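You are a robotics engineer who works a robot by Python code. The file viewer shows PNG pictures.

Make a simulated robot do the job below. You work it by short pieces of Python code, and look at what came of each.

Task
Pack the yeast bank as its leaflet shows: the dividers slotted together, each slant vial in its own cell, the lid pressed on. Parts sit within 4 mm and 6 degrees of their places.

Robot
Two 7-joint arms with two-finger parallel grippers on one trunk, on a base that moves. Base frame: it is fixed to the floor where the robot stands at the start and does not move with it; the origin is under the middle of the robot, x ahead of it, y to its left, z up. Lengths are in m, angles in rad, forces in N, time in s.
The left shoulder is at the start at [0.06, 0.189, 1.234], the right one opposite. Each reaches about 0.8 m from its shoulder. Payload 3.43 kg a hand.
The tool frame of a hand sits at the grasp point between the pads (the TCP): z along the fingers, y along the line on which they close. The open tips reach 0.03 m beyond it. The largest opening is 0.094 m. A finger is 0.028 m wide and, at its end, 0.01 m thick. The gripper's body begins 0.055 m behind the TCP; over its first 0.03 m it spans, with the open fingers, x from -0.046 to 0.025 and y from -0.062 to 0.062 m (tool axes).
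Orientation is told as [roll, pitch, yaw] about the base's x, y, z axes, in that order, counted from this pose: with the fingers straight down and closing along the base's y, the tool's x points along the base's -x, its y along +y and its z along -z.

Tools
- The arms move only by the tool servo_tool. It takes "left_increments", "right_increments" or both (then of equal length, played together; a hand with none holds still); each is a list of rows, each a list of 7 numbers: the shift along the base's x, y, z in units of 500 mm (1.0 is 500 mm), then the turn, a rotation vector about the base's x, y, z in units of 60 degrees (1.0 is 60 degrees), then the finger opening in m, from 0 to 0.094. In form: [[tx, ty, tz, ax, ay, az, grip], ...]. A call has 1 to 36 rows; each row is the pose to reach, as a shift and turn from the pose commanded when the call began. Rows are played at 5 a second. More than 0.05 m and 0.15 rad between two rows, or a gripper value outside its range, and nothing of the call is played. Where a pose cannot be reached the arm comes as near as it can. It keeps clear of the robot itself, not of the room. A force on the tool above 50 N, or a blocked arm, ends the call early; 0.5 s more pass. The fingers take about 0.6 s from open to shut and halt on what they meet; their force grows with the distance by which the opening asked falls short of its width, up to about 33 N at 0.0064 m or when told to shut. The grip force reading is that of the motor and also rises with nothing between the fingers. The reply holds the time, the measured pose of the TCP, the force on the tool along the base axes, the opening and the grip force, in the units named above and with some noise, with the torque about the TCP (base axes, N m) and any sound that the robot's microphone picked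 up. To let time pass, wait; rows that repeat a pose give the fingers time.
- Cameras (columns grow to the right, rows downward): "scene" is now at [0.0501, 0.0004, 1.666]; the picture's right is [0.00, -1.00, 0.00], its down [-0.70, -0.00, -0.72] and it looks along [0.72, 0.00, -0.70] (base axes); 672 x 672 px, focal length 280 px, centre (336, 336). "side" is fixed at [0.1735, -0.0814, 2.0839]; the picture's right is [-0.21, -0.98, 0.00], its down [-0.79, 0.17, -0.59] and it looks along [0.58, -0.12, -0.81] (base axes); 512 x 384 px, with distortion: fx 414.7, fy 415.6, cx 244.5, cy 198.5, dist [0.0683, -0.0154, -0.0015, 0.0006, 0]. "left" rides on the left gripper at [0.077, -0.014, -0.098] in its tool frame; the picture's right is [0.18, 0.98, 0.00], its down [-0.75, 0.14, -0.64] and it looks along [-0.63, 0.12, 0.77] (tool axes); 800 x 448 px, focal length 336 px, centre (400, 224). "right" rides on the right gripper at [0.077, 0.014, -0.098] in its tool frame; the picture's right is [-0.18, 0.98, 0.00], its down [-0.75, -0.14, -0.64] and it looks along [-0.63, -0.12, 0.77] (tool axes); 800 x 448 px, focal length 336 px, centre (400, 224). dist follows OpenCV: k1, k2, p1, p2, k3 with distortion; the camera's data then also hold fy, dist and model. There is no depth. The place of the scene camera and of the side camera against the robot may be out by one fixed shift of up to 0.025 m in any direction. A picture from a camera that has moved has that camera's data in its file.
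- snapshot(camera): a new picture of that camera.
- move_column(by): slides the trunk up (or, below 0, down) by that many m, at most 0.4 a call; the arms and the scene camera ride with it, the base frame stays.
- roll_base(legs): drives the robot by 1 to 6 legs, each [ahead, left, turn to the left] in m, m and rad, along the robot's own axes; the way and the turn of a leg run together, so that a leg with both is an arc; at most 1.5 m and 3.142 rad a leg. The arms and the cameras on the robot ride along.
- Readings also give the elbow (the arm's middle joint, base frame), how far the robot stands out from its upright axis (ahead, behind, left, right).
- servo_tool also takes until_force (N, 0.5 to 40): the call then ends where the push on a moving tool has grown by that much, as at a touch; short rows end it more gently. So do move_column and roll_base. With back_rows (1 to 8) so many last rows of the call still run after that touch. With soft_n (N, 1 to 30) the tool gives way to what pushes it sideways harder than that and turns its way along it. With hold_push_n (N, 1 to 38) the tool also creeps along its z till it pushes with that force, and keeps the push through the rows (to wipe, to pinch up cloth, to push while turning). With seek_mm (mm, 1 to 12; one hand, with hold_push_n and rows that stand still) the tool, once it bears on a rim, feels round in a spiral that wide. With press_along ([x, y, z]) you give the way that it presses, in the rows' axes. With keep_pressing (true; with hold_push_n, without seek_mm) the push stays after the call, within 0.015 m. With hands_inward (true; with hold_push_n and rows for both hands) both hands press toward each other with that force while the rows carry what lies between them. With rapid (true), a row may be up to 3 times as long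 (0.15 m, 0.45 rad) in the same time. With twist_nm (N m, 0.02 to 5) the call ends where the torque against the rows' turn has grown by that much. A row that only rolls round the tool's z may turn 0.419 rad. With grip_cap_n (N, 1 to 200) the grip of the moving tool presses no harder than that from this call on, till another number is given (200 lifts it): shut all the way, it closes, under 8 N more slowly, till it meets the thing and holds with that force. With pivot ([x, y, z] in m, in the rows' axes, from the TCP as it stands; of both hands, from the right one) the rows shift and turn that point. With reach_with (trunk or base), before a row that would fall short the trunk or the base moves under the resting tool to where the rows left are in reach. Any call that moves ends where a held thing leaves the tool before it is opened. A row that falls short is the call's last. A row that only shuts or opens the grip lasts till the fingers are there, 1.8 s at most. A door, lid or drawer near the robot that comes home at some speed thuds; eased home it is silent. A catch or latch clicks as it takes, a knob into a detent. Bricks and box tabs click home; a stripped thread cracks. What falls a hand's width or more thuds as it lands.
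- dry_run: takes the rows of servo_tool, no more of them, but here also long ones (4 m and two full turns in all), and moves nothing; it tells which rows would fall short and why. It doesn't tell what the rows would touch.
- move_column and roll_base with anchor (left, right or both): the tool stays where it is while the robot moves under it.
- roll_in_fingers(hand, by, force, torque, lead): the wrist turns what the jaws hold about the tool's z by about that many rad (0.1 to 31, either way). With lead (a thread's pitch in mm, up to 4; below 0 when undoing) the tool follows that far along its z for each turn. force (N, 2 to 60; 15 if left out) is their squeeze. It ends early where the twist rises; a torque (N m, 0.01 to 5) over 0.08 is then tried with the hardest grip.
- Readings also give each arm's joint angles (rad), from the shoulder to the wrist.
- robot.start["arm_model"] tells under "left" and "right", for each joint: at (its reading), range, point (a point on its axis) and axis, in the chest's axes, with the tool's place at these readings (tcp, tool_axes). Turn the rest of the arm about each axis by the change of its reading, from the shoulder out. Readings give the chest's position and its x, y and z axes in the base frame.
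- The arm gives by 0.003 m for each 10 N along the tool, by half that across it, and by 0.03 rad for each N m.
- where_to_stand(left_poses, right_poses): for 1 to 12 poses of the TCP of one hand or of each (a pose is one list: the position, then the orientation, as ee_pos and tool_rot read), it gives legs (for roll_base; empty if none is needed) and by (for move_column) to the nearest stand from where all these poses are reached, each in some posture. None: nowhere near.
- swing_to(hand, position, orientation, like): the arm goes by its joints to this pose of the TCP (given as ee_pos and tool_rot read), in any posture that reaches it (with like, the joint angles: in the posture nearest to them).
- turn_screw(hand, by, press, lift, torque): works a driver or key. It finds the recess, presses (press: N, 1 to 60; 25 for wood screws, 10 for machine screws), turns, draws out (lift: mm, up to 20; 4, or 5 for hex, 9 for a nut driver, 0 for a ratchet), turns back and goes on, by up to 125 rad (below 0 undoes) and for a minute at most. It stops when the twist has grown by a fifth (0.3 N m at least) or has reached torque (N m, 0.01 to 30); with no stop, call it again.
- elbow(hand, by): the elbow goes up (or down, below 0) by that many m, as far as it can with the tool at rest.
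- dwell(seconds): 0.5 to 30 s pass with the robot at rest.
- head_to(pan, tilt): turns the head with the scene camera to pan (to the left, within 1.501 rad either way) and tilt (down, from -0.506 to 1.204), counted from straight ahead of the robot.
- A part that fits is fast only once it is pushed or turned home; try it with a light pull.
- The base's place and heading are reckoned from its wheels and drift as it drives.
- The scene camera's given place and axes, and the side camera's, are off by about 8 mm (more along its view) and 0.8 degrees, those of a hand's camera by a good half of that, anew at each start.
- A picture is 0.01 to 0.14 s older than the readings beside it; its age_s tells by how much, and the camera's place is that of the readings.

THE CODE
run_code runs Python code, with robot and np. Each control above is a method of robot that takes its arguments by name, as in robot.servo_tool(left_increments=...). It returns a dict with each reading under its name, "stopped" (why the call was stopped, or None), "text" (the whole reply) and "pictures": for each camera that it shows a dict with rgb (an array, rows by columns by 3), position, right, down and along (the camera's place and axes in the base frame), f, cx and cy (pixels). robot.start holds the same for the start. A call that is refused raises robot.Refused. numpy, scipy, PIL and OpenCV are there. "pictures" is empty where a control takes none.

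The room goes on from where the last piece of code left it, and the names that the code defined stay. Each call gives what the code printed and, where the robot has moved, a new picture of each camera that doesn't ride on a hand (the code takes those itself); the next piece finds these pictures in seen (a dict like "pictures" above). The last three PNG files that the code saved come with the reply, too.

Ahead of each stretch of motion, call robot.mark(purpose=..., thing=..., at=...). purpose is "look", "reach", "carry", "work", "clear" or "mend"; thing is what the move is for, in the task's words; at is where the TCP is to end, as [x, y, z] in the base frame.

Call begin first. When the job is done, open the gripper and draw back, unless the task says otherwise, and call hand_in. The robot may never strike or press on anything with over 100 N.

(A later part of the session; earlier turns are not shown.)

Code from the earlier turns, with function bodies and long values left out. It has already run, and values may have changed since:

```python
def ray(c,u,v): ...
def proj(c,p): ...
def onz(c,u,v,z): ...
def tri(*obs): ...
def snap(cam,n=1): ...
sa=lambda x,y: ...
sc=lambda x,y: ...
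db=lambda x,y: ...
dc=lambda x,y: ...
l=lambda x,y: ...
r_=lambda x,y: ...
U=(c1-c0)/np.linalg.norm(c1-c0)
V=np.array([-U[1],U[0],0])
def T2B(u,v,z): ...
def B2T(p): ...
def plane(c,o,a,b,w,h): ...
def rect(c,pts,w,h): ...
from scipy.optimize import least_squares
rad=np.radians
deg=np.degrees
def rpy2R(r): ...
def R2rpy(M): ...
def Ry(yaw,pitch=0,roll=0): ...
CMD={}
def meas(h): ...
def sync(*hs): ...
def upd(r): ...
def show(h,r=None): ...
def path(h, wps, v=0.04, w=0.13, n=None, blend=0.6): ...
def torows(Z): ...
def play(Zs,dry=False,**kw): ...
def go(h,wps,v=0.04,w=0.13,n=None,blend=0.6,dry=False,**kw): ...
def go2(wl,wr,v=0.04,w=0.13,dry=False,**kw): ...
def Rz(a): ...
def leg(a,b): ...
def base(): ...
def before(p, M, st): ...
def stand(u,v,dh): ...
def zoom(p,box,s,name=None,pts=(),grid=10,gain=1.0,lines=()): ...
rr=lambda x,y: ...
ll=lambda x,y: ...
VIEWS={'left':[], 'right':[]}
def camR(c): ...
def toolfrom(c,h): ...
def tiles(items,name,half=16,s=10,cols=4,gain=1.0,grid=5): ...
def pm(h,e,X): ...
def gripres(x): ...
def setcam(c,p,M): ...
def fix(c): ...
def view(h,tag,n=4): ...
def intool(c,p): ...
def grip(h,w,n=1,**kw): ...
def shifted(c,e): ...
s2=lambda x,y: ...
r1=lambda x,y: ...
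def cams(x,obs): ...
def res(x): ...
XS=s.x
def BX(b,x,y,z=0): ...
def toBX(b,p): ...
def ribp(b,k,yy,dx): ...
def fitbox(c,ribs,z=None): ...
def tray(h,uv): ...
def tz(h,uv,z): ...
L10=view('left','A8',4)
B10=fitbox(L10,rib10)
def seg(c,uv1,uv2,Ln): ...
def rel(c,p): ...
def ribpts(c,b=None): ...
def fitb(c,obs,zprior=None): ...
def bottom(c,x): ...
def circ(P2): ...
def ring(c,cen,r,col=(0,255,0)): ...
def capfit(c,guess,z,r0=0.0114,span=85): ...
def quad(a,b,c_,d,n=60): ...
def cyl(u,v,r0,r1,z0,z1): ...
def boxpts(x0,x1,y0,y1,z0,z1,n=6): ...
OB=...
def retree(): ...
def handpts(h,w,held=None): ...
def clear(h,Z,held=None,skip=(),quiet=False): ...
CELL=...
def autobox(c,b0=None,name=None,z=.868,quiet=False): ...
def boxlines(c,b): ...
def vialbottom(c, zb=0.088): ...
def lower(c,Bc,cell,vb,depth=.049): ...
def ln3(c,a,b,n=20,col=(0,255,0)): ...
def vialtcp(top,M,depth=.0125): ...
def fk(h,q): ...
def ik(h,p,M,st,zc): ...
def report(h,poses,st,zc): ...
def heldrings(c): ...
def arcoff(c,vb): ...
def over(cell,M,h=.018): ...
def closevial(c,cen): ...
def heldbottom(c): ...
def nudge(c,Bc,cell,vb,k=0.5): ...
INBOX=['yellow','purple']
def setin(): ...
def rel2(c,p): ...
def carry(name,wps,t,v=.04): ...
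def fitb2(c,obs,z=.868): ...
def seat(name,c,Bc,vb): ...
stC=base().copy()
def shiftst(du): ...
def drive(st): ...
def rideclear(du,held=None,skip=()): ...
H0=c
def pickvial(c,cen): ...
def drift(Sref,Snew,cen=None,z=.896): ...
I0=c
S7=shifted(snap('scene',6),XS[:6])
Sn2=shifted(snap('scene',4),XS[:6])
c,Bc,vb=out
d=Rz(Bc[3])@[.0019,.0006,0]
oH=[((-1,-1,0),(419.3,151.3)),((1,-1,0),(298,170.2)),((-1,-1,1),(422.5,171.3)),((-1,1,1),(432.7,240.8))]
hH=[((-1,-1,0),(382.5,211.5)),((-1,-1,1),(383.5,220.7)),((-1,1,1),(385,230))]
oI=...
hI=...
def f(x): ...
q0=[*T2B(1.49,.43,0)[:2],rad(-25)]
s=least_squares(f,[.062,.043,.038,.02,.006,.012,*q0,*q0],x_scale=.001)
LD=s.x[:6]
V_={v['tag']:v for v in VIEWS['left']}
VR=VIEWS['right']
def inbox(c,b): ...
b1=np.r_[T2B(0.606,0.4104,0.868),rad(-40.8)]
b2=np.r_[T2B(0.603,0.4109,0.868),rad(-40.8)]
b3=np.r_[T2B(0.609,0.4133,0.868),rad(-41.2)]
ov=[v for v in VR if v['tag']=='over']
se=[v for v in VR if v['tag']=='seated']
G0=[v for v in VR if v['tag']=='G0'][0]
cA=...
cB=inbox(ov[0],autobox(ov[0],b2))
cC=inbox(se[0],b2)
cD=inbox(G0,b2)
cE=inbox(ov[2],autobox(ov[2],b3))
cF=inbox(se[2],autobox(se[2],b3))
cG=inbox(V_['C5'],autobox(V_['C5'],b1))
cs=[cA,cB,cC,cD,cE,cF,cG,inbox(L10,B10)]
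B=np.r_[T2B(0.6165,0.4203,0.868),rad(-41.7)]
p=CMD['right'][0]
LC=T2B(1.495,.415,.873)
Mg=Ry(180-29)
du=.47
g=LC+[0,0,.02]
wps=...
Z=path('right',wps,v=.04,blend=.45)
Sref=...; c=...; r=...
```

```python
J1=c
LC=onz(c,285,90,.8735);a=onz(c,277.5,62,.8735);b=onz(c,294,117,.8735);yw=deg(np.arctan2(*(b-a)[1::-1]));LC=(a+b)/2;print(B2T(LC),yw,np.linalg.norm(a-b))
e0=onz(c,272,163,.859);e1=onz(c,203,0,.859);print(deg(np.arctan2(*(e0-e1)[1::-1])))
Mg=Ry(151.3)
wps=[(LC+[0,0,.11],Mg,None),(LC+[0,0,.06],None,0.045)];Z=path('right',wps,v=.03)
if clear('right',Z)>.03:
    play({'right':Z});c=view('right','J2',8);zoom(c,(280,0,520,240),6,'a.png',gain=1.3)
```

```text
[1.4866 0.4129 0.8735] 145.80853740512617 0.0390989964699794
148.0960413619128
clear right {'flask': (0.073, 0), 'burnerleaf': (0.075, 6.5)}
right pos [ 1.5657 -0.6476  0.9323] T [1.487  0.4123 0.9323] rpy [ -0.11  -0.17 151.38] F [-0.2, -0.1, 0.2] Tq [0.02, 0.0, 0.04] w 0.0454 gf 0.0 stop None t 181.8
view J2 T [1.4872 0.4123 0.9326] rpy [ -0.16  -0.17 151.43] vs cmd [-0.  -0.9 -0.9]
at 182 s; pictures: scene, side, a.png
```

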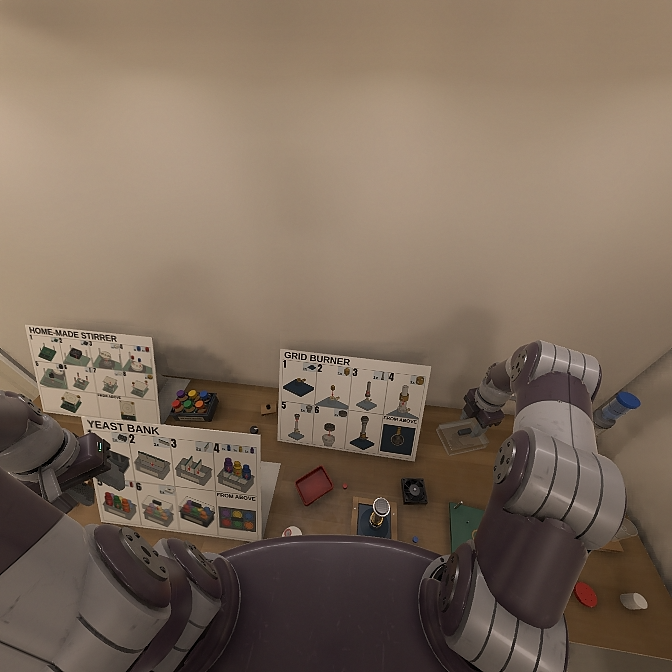

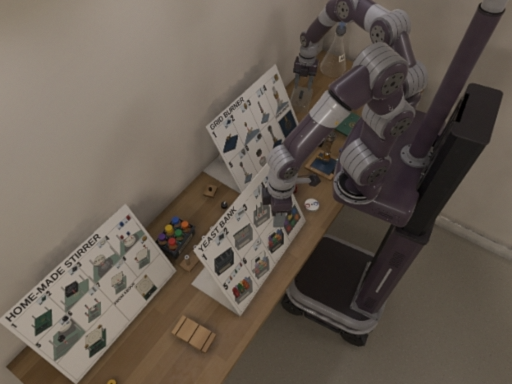

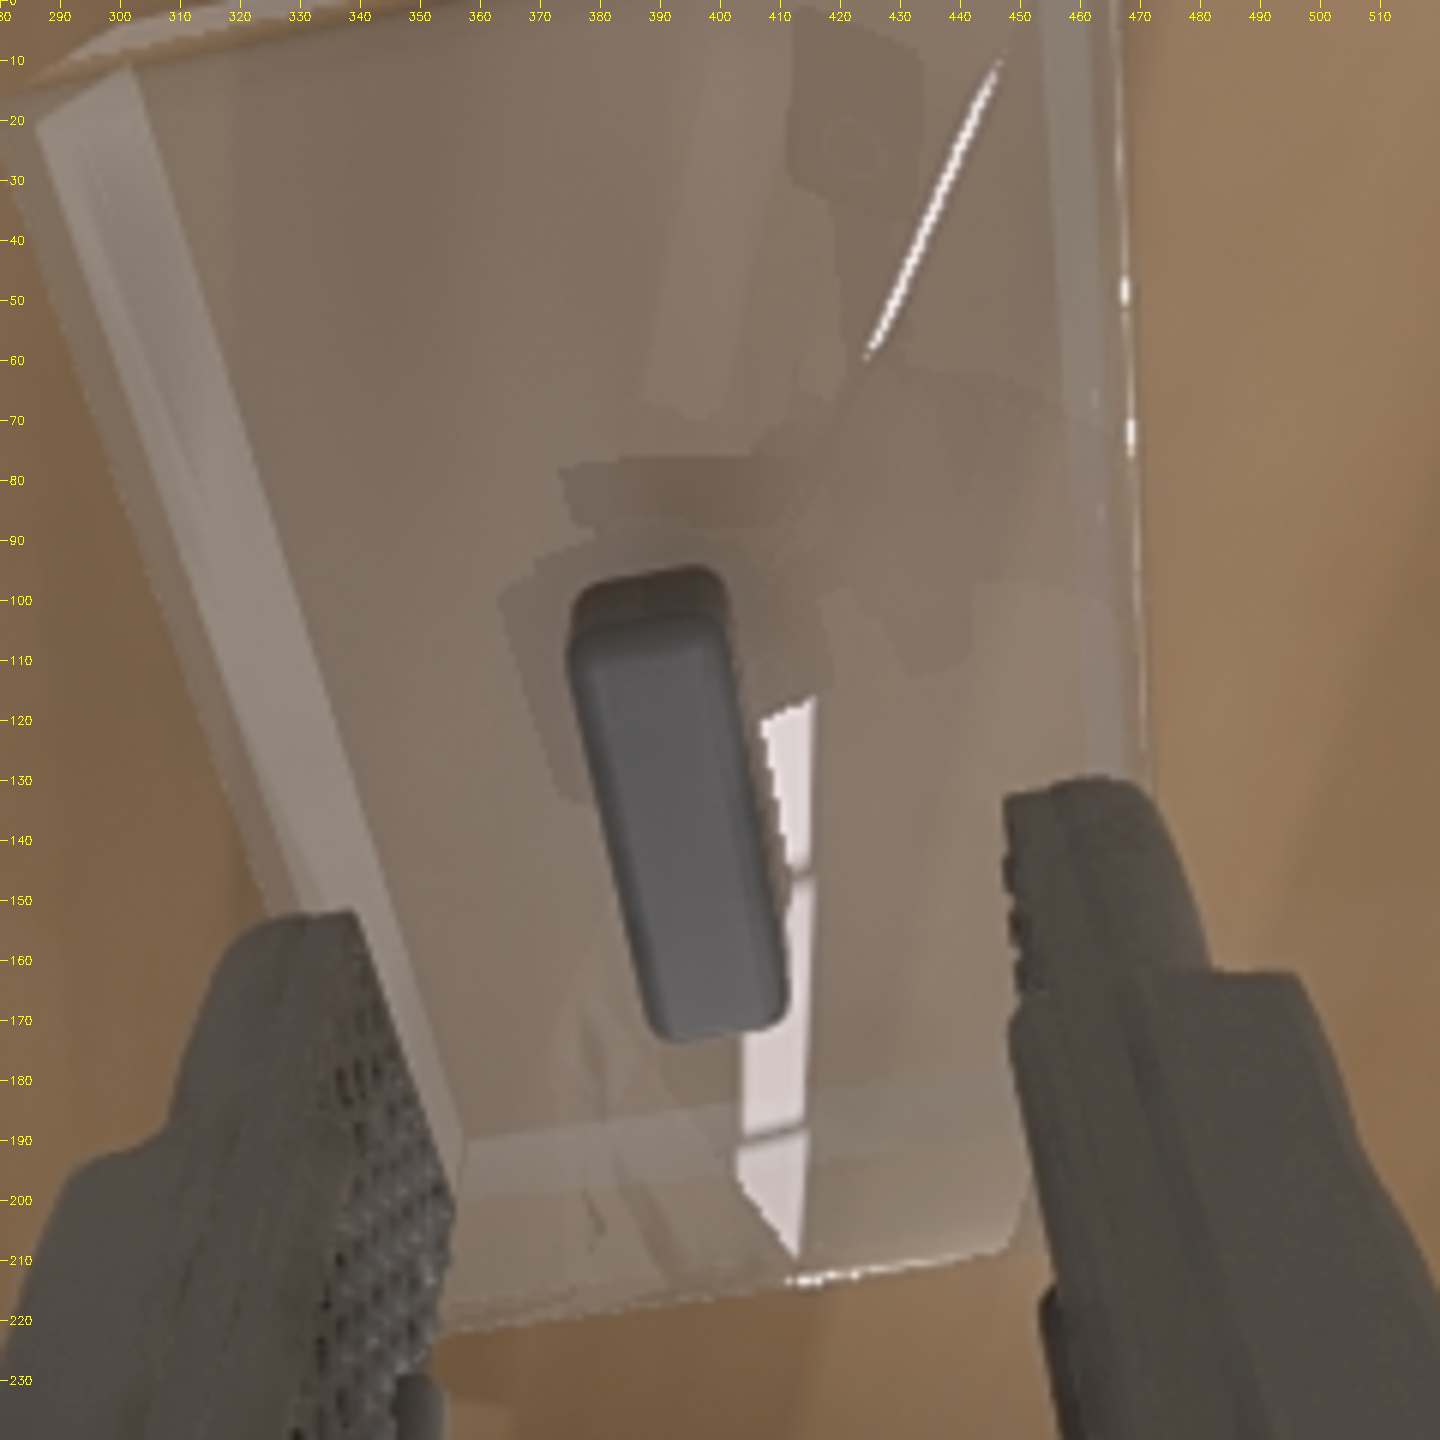

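```python
J2=c
def edgefit(c,b0,edges,z0):
    # edges: (axis, sign, key, height key, pts)
    def f(x):
        b=np.r_[x[:2],z0,x[2]];D=dict(a=x[3],b=x[4],ai=x[5],bi=x[6],H=x[7],O=0,ha=x[8],hb=x[9],T=x[7]+.0135);o=[]
        for ax,sg,k,hk,pts in edges:
            for uv in pts:o.append((toBX(b,onz(c,*uv,z0+D[hk]))[ax]-sg*D[k])*1e3)
        return np.r_[o,((x[3]-x[5])-(x[4]-x[6]))*1e3,(x[3]-x[4]-.0194)*2e3]
    s=least_squares(f,[b0[0],b0[1],b0[3],.062,.0425,.06,.0405,.037,.019,.006],x_scale=.001);print(B2T([*s.x[:2],0]),deg(s.x[2]),s.x[3:]*1e3,s.fun.round(1));return np.r_[s.x[:2],z0,s.x[2]],s.x[3:]
edges=[(1,1,'b','H',[(282,30),(305,97),(326,150)]),(1,-1,'b','H',[(467.3,10),(469.3,72),(471.3,125)]),(0,-1,'a','H',[(360,221.8),(420,213.5),(445,209)]),
(1,1,'bi','O',[(302,11),(330,101),(357.5,189)]),(1,-1,'bi','O',[(453.5,5),(458,70),(461.5,128)]),(0,-1,'ai','O',[(365,189),(402,183.7),(440,178.7)]),(0,1,'ai','O',[(302,11),(345,2)]),
(1,1,'hb','T',[(375,114),(381.3,142),(387.5,168)]),(1,-1,'hb','T',[(402.3,106),(407,136),(411.5,163)]),(0,-1,'ha','T',[(400,172.6)]),(0,1,'ha','H',[(388,95.3)])]
Lb,LD=edgefit(c,[*LC,rad(-31)],edges,.822)
def rectlines(c,b,a,bb,z,col=(0,255,0),M=None):
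    P4=[np.array([sx*a,sy*bb,z]) for sx,sy in ((1,1),(1,-1),(-1,-1),(-1,1))];P4=[BX(b,*q) if M is None else b[:3]+M@q for q in P4]
    return sum([ln3(c,P4[i],P4[(i+1)%4],24,col) for i in range(4)],[])
def lidlines(c,b,M=None): return rectlines(c,b,LD[0],LD[1],LD[4],M=M)+rectlines(c,b,LD[2],LD[3],0,(0,200,255),M)+rectlines(c,b,LD[5],LD[6],LD[4]+.0135,(255,255,0),M)
zoom(c,(270,0,490,240),6,'a.png',gain=1.3,lines=lidlines(c,Lb));zoom(J1,(190,0,390,180),6,'b.png',gain=1.3,lines=lidlines(J1,Lb))
```

```text
[1.4856 0.4143 0.    ] -29.061803687965764 [61.0514 41.8973 58.9349 40.1058 35.5197 19.274   6.8948] [ 0.3  0.7 -0.4 -0.3  0.   0.2 -0.1 -0.1  0.8 -0.1  0.   0.1 -0.  -0.2
 -0.   0.4  0.2 -0.4  0.  -0.1 -0.1  0.  -0.  -0.3  0.   0.2 -0.4 -0.4
  0.3 -0.5]
at 182 s; pictures: a.png, b.png
```

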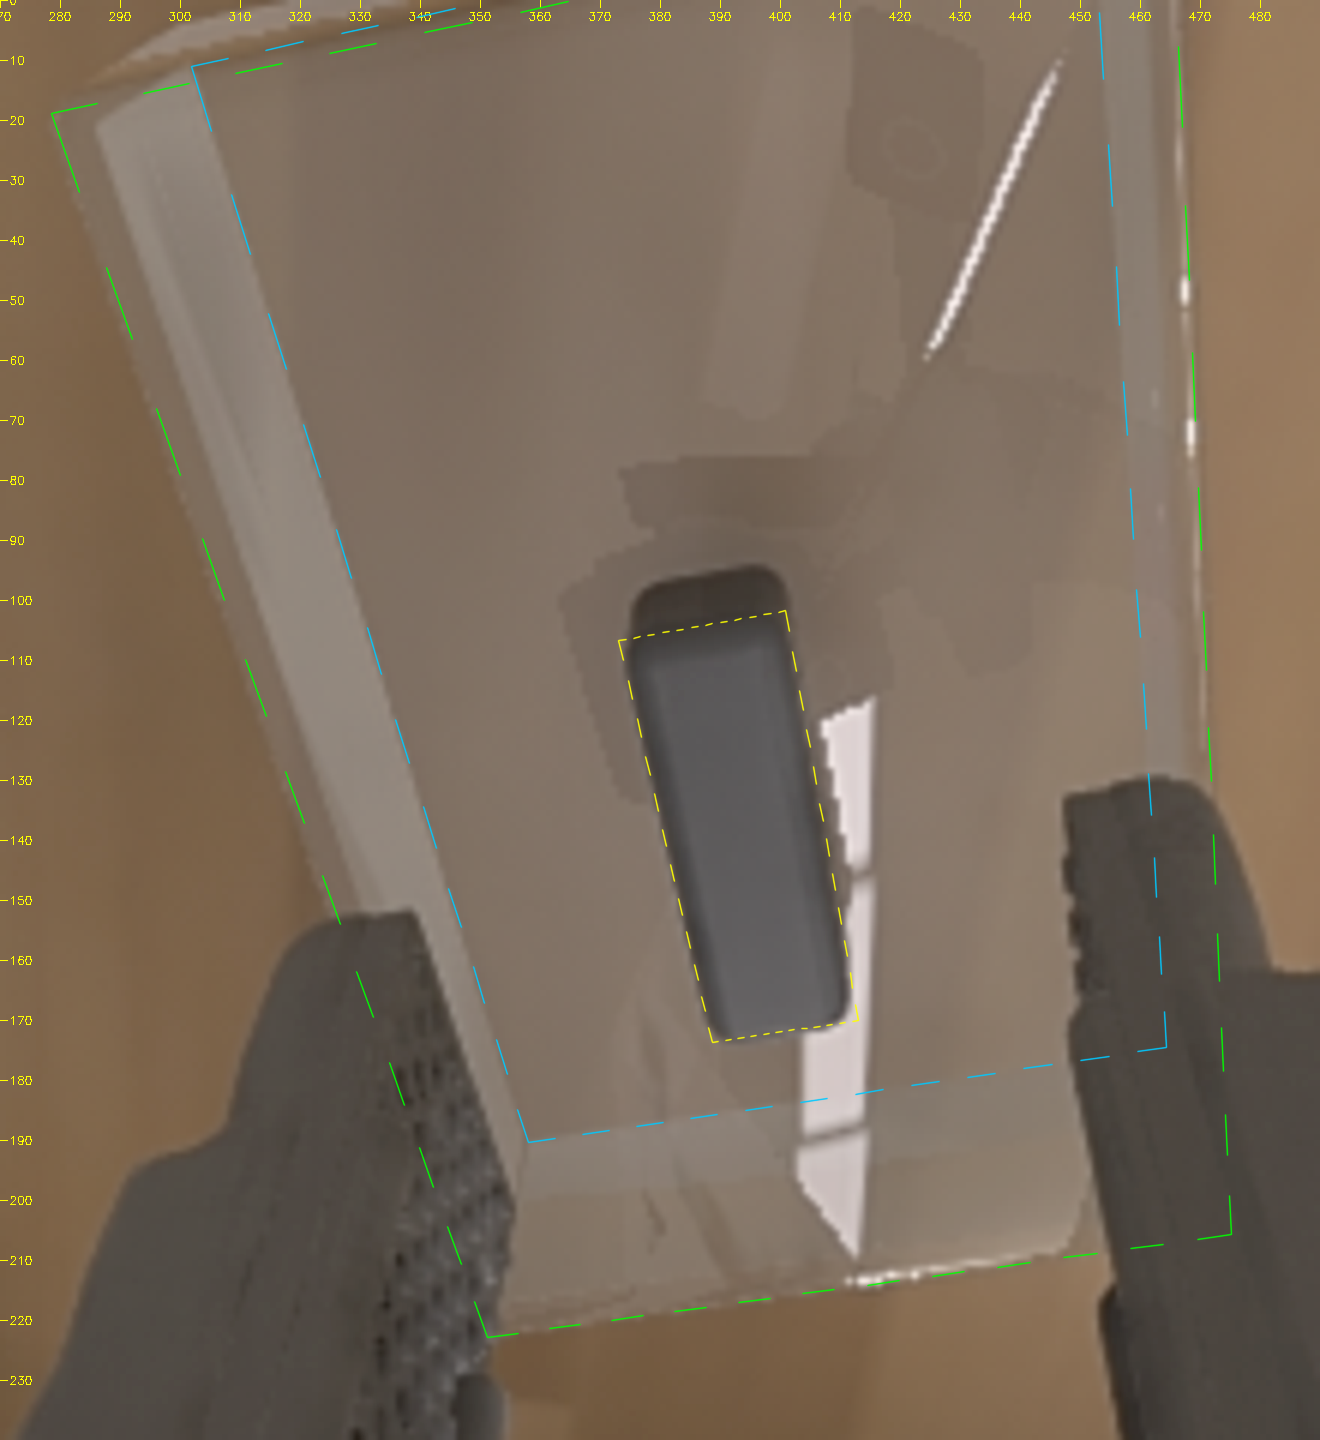

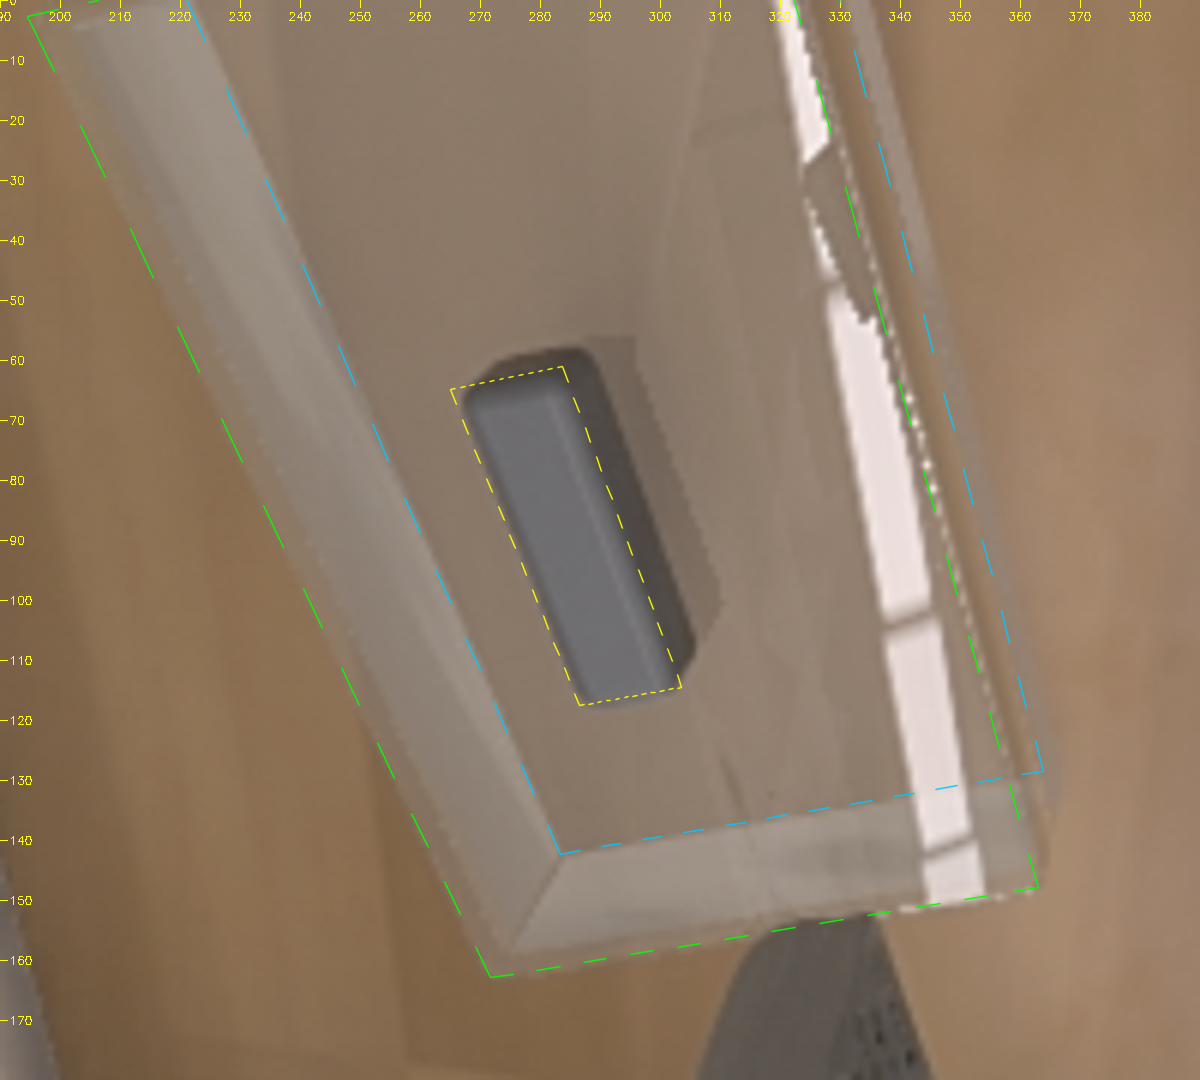

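```python
g=np.r_[Lb[:2],0.890];Mg=Ry(deg(Lb[3])+180)
go('right',[(rel2(c,g+[0,0,.02]),Mg,None),(rel2(c,g),None,0.028)],v=.013);c=view('right','J3',6)
zoom(c,(240,0,530,280),5,'a.png',gain=1.3,lines=lidlines(c,Lb));print(intool(c,BX(Lb,0,0,.042))*1e3)
```

```text
right pos [ 1.5682 -0.6445  0.8882] T [1.4865 0.4162 0.8882] rpy [  0.06  -0.06 151.09] F [0.5, -0.6, 1.1] Tq [-0.01, 0.0, 0.01] w 0.0273 gf 0.1 stop None t 183.7
view J3 T [1.4865 0.4153 0.8881] rpy [  0.02   0.02 151.08] vs cmd [ 1.3 -0.4 -2.4]
[-1.1264  0.7094 24.0936]
at 184 s; pictures: scene, side, a.png
```

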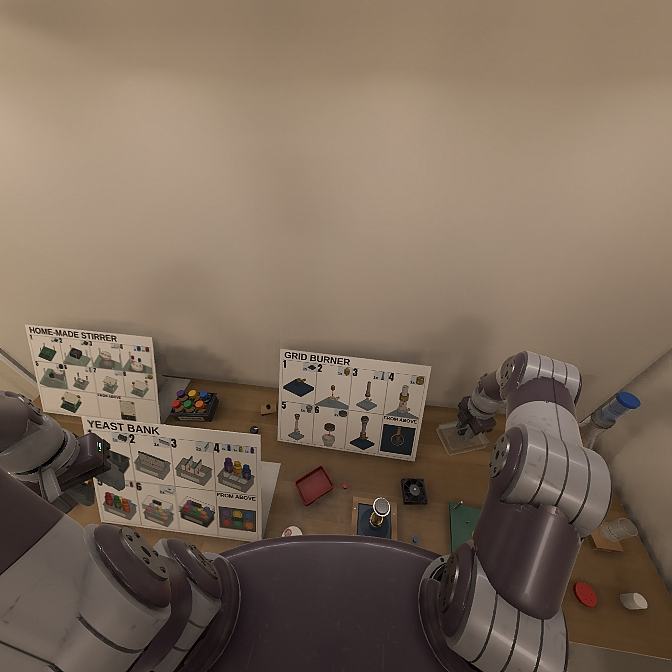

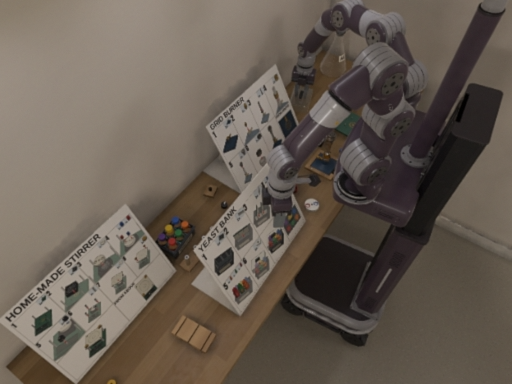

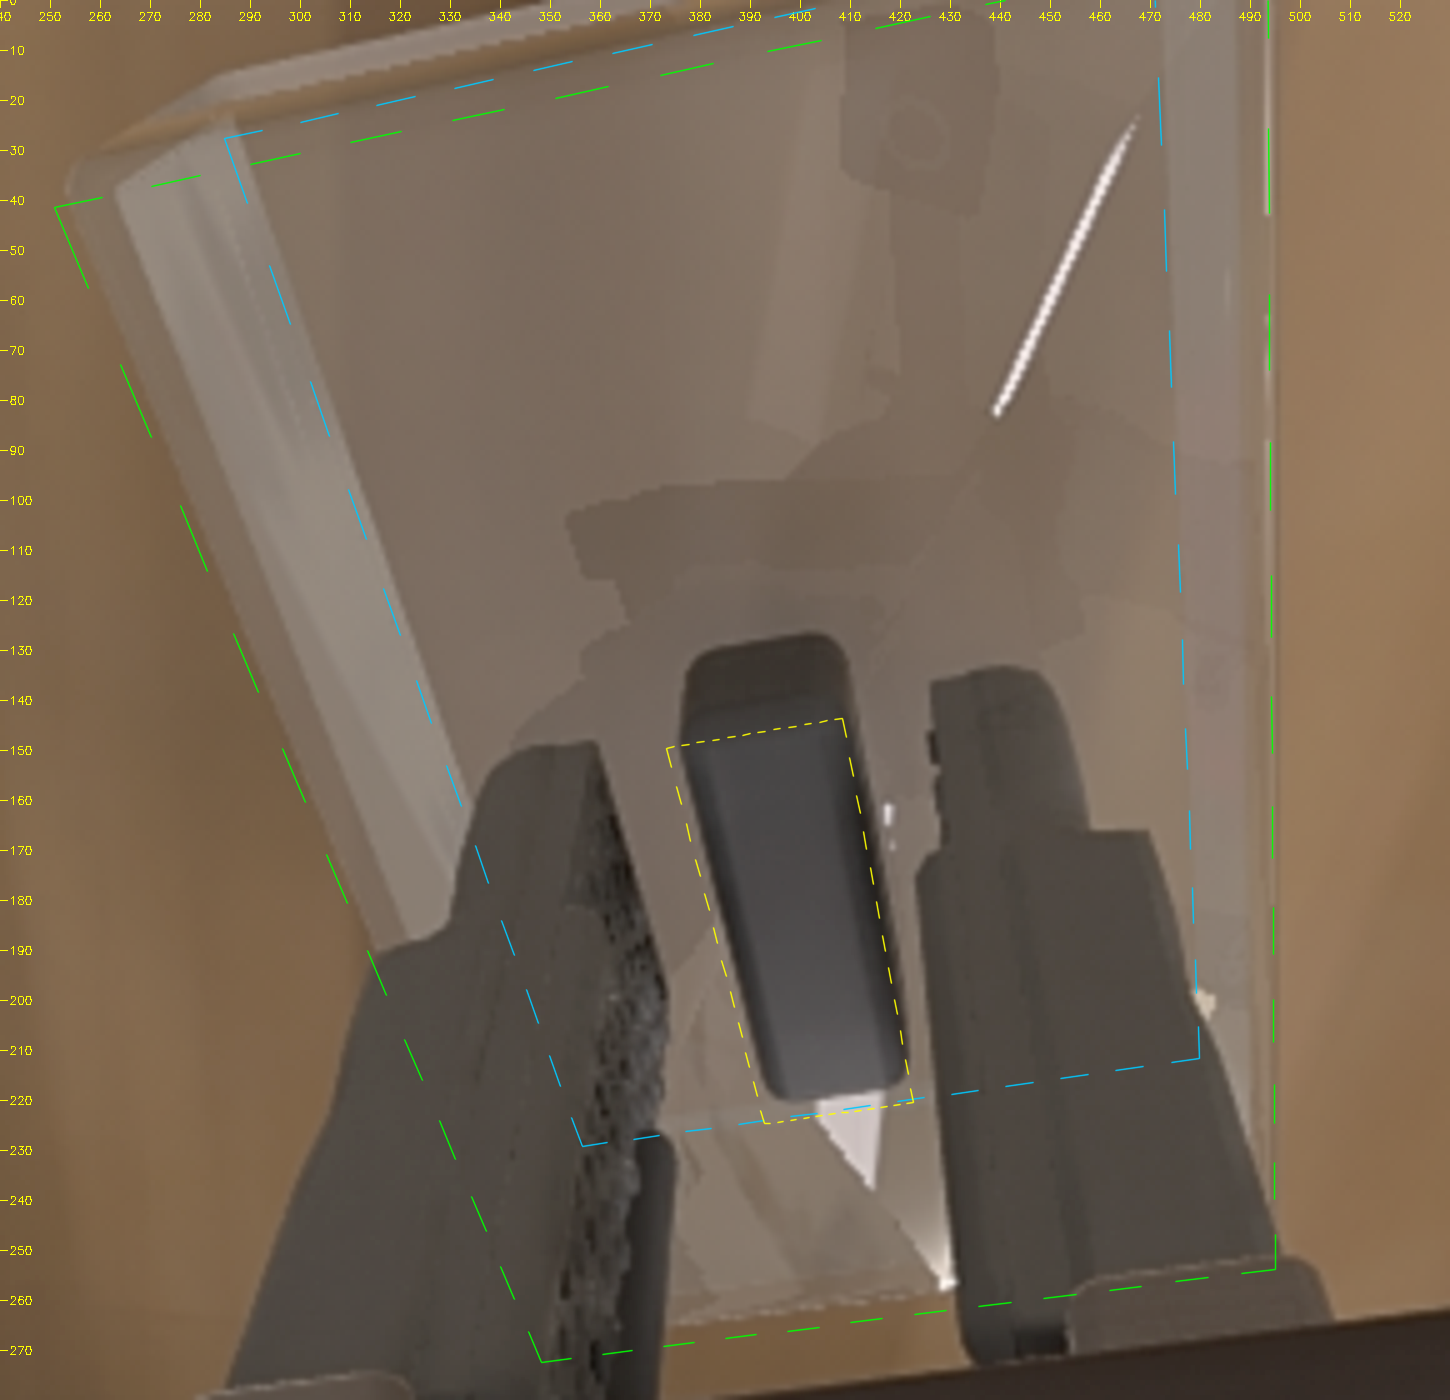

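```python
J3=c
grip('right',0,grip_cap_n=200);c=view('right','J4',8);J4=c
zoom(c,(240,0,520,240),5.8,'a.png',gain=1.3)
```

```text
right pos [ 1.5677 -0.6441  0.8881] T [1.4858 0.4161 0.8881] rpy [  0.11  -0.11 151.09] F [-0.9, 0.7, -0.3] Tq [0.05, 0.06, -0.03] w 0.013 gf 33.5 stop None t 184.4
view J4 T [1.4855 0.4156 0.8885] rpy [  0.06  -0.04 151.1 ] vs cmd [ 0.8  0.4 -2. ]
at 184 s; pictures: scene, side, a.png
```

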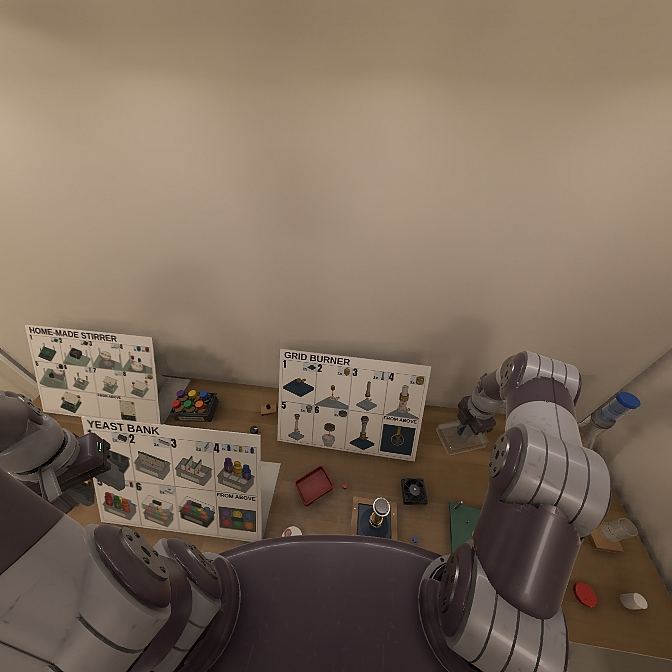

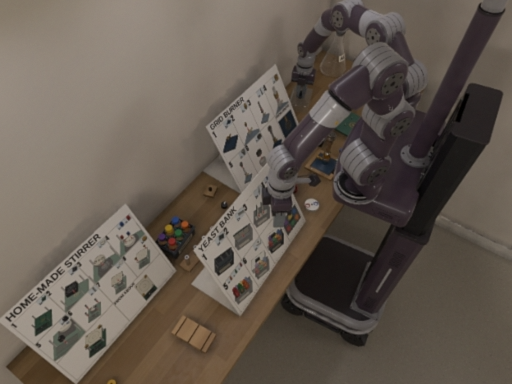

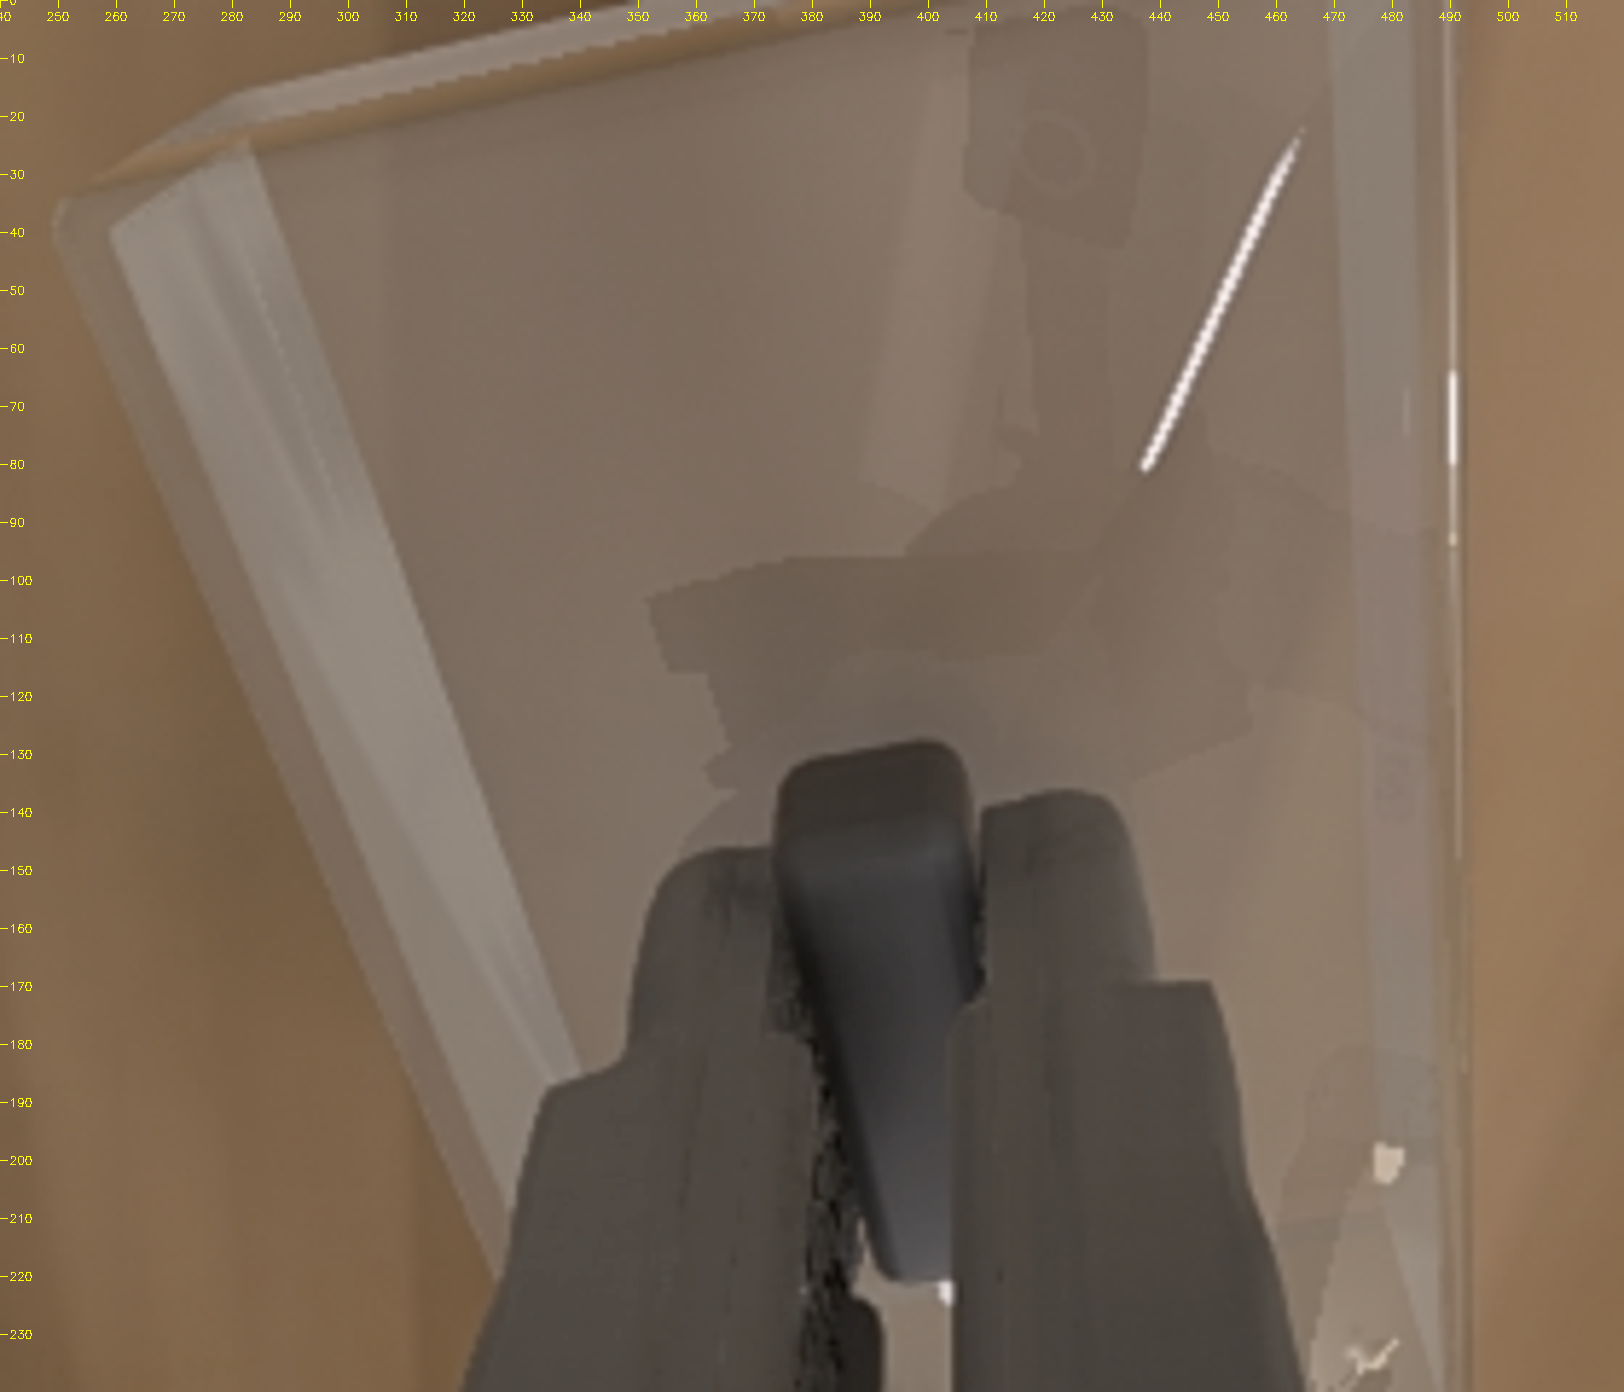

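```python
def lidintool(edges,z=None):
    def f(x):
        zz=x[4] if z is None else z;o=[]
        for ax,sg,off,pts in edges:
            for uv in pts:
                q=Rz(-x[2])@(tz('right',uv,zz)-[x[0],x[1],0]);o.append((q[ax]-sg*(x[3]+(.0194 if ax==0 else 0)+off))*1e3)
        return np.r_[o,(x[4]-.0665)/.002]
    s=least_squares(f,[0,0,0,.0403,.0665],x_scale=.001);print('lid in tool',s.x[:2]*1e3,deg(s.x[2]),s.x[3:]*1e3,s.fun.round(1));return s.x
eL=[(1,-1,0,[(282.7,24),(311,102),(340,184)]),(1,1,0,[(469.7,10),(473.5,100),(478,200)]),(0,-1,0,[(463,210.5),(478.5,208)]),(0,1,0,[(282.7,23.5)]),(0,1,.0025,[(281,15.8),(348,.3)])]
for z in (.0655,.0665,.0675,.0685): lidintool(eL,z)
LIDPTS=boxpts(-.062,.062,-.043,.043,.03,.067,9)
robot.mark(purpose='carry',thing='lid',at=[float(B[0]),float(B[1]),0.929])
p=CMD['right'][0];wps=[(p+[0,0,.05],None,None),(T2B(1.475,.335,1.025),Ry(141),None)];Z=path('right',wps,v=.03)
if clear('right',Z,LIDPTS)>.03:
    r=play({'right':Z})
    if not r['stopped'] and rideclear(-.482,LIDPTS)>.035:
        drive(stC);c=view('right','J5',4);Sn3=shifted(snap('scene',4),XS[:6]);d=drift(Sref,Sn3)
        zoom(c,(0,0,800,448),1.8,'a.png',grid=50)
```

```text
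lid in tool [1.5463 0.3213] -0.28972897487460714 [39.3429 66.5   ] [-0.1 -0.1 -0.6  0.7  0.3 -0.2  0.3  0.5 -0.4 -0.1 -0.2  0. ]
lid in tool [1.1137 0.2205] -0.23552503609682668 [39.6246 66.5   ] [-0.1 -0.1 -0.5  0.6  0.2 -0.2  0.3  0.4 -0.4 -0.1 -0.2  0. ]
lid in tool [0.681  0.1197] -0.18193935142563863 [39.9063 66.5   ] [-0.1 -0.  -0.4  0.5  0.2 -0.2  0.2  0.4 -0.4 -0.1 -0.1  0. ]
lid in tool [0.2484 0.0189] -0.12896137764517718 [40.188 66.5  ] [-0.1 -0.  -0.3  0.4  0.2 -0.1  0.1  0.3 -0.4 -0.  -0.   0. ]
clear right {'burnerleaf': (0.058, 5), 'flask': (0.061, 8)}
right pos [ 1.5002 -0.693   1.0245] T [1.4752 0.3335 1.0245] rpy [ -0.23   0.11 141.12] F [0.4, 1.0, -0.5] Tq [-0.03, 0.01, 0.0] w 0.013 gf 32.8 stop None t 186.5
clear right {'burnerleaf': (0.037, 5), 'flask': (0.061, 0.5), 'yeast': (0.039, 12)}
drive None [ 0.0025  0.0081 -0.016 ]
right pos [ 1.169  -0.3469  1.0246] T [0.9962 0.3294 1.0246] rpy [ -0.17   0.06 139.69] F [-0.4, 0.4, -1.3] Tq [-0.01, -0.03, -0.02] w 0.013 gf 32.9 stop None t 189.8
view J5 T [0.9955 0.3303 1.0242] rpy [ -0.17   0.07 139.7 ] vs cmd [ 0.2  1.1 -0.4]
drift -3.5 -1.5 0.96
at 190 s; pictures: scene, side, a.png
```

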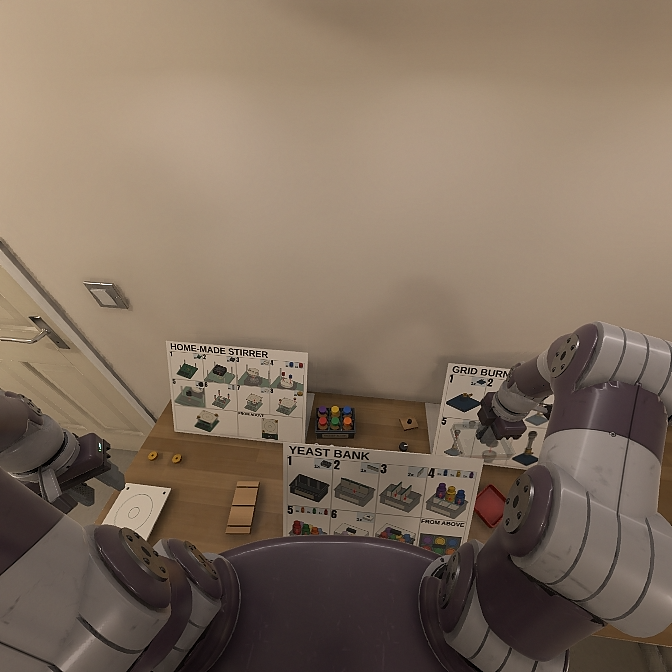

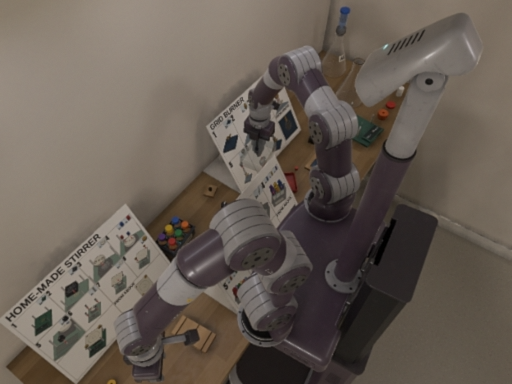

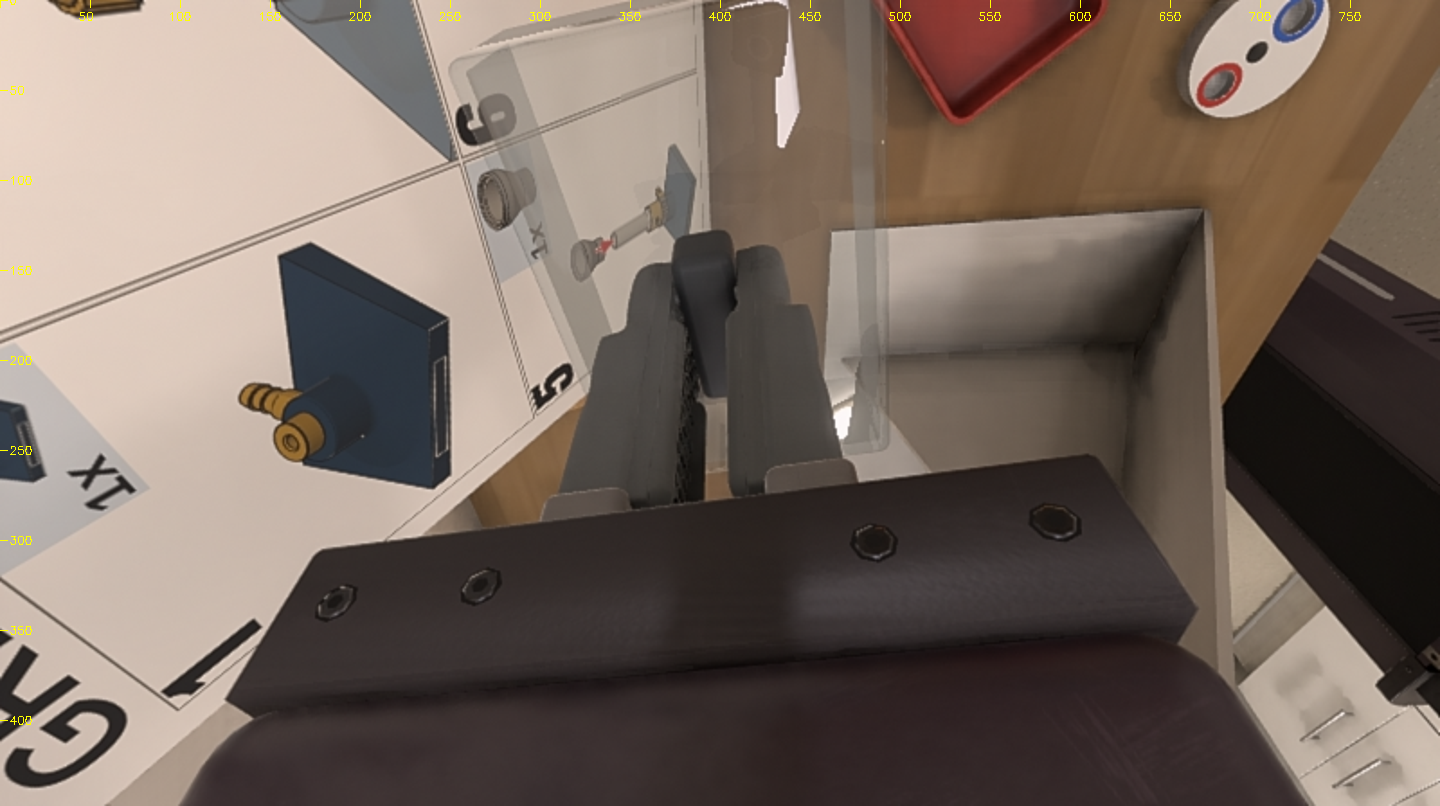

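```python
B[:3]+=d
for k in OB: OB[k]=OB[k]+[d@U,d@V,0]
setin();LT=np.array([.0005,.0001,.068])
Mp=Ry(-41.3+180);t=BX(B,.018,0,.046)-Mp@LT
wps=[(T2B(.86,.345,1.02),None,None),(T2B(.72,.41,1.0),Mp,None),(t,None,None)];Z=path('right',wps,v=.035)
r=go('right',wps+[(BX(B,0,0,.05),None,None)],dry=True);clear('right',Z,LIDPTS)
if clear('right',Z,LIDPTS,skip=('inbox',),quiet=True)>.025 and 'every row' in r['text']:
    play({'right':Z});c=view('right','J6',8);zoom(c,(260,0,510,220),6,'a.png',gain=1.5,pts=ribpts(c))
```

```text
dry {'right': 14} every row is in reach
clear right {'yeast': (0.036, 1), 'burnerleaf': (0.022, 5.5), 'strut': (0.06, 3), 'spacers': (0.059, 13), 'inbox': (0.019, 13), 'stirrer': (0.048, 13)}
at 190 s; pictures: scene, side
```

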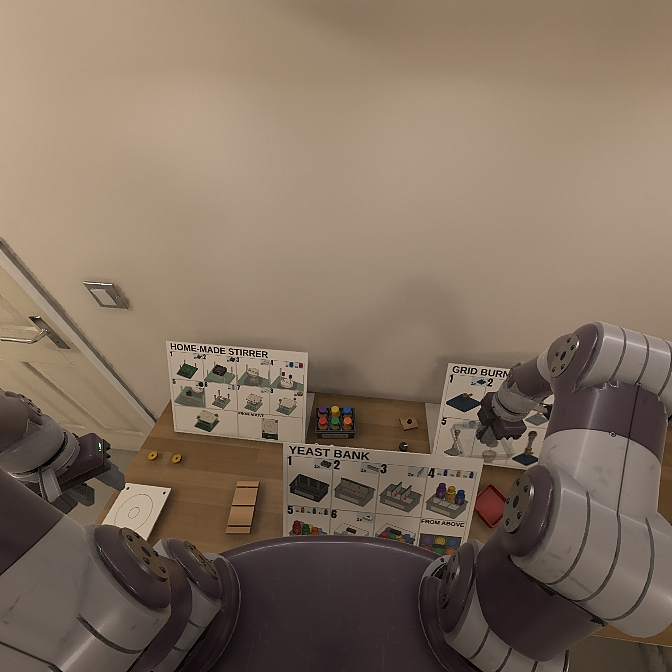

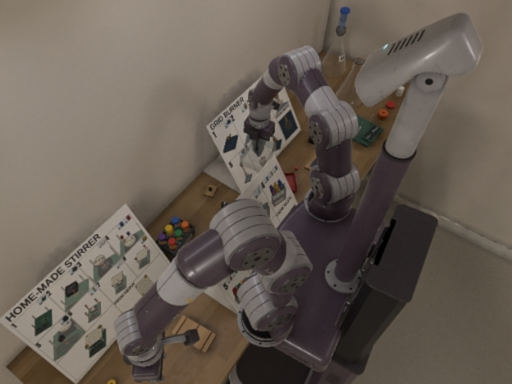

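```python
wps=[(T2B(.82,.338,1.03),None,None),(T2B(.70,.41,1.0),Mp,None),(t,None,None)];Z=path('right',wps,v=.035)
clear('right',Z,LIDPTS)
if clear('right',Z,LIDPTS,skip=('inbox',),quiet=True)>.025:
    play({'right':Z});c=view('right','J6',8);zoom(c,(260,0,510,220),6,'a.png',gain=1.5,pts=ribpts(c))
```

```text
clear right {'yeast': (0.035, 1), 'burnerleaf': (0.038, 5.5), 'strut': (0.057, 3), 'spacers': (0.059, 14), 'inbox': (0.019, 14), 'stirrer': (0.048, 14)}
right pos [ 0.9857 -0.0164  0.9817] T [0.6299 0.4223 0.9817] rpy [ -0.06  -0.17 138.66] F [0.5, -0.2, -0.3] Tq [0.0, 0.0, -0.02] w 0.013 gf 33.7 stop None t 193.7
view J6 T [0.6292 0.4229 0.9819] rpy [ -0.06  -0.14 138.69] vs cmd [ 0.9  2.6 -0.1]
at 194 s; pictures: scene, side, a.png
```

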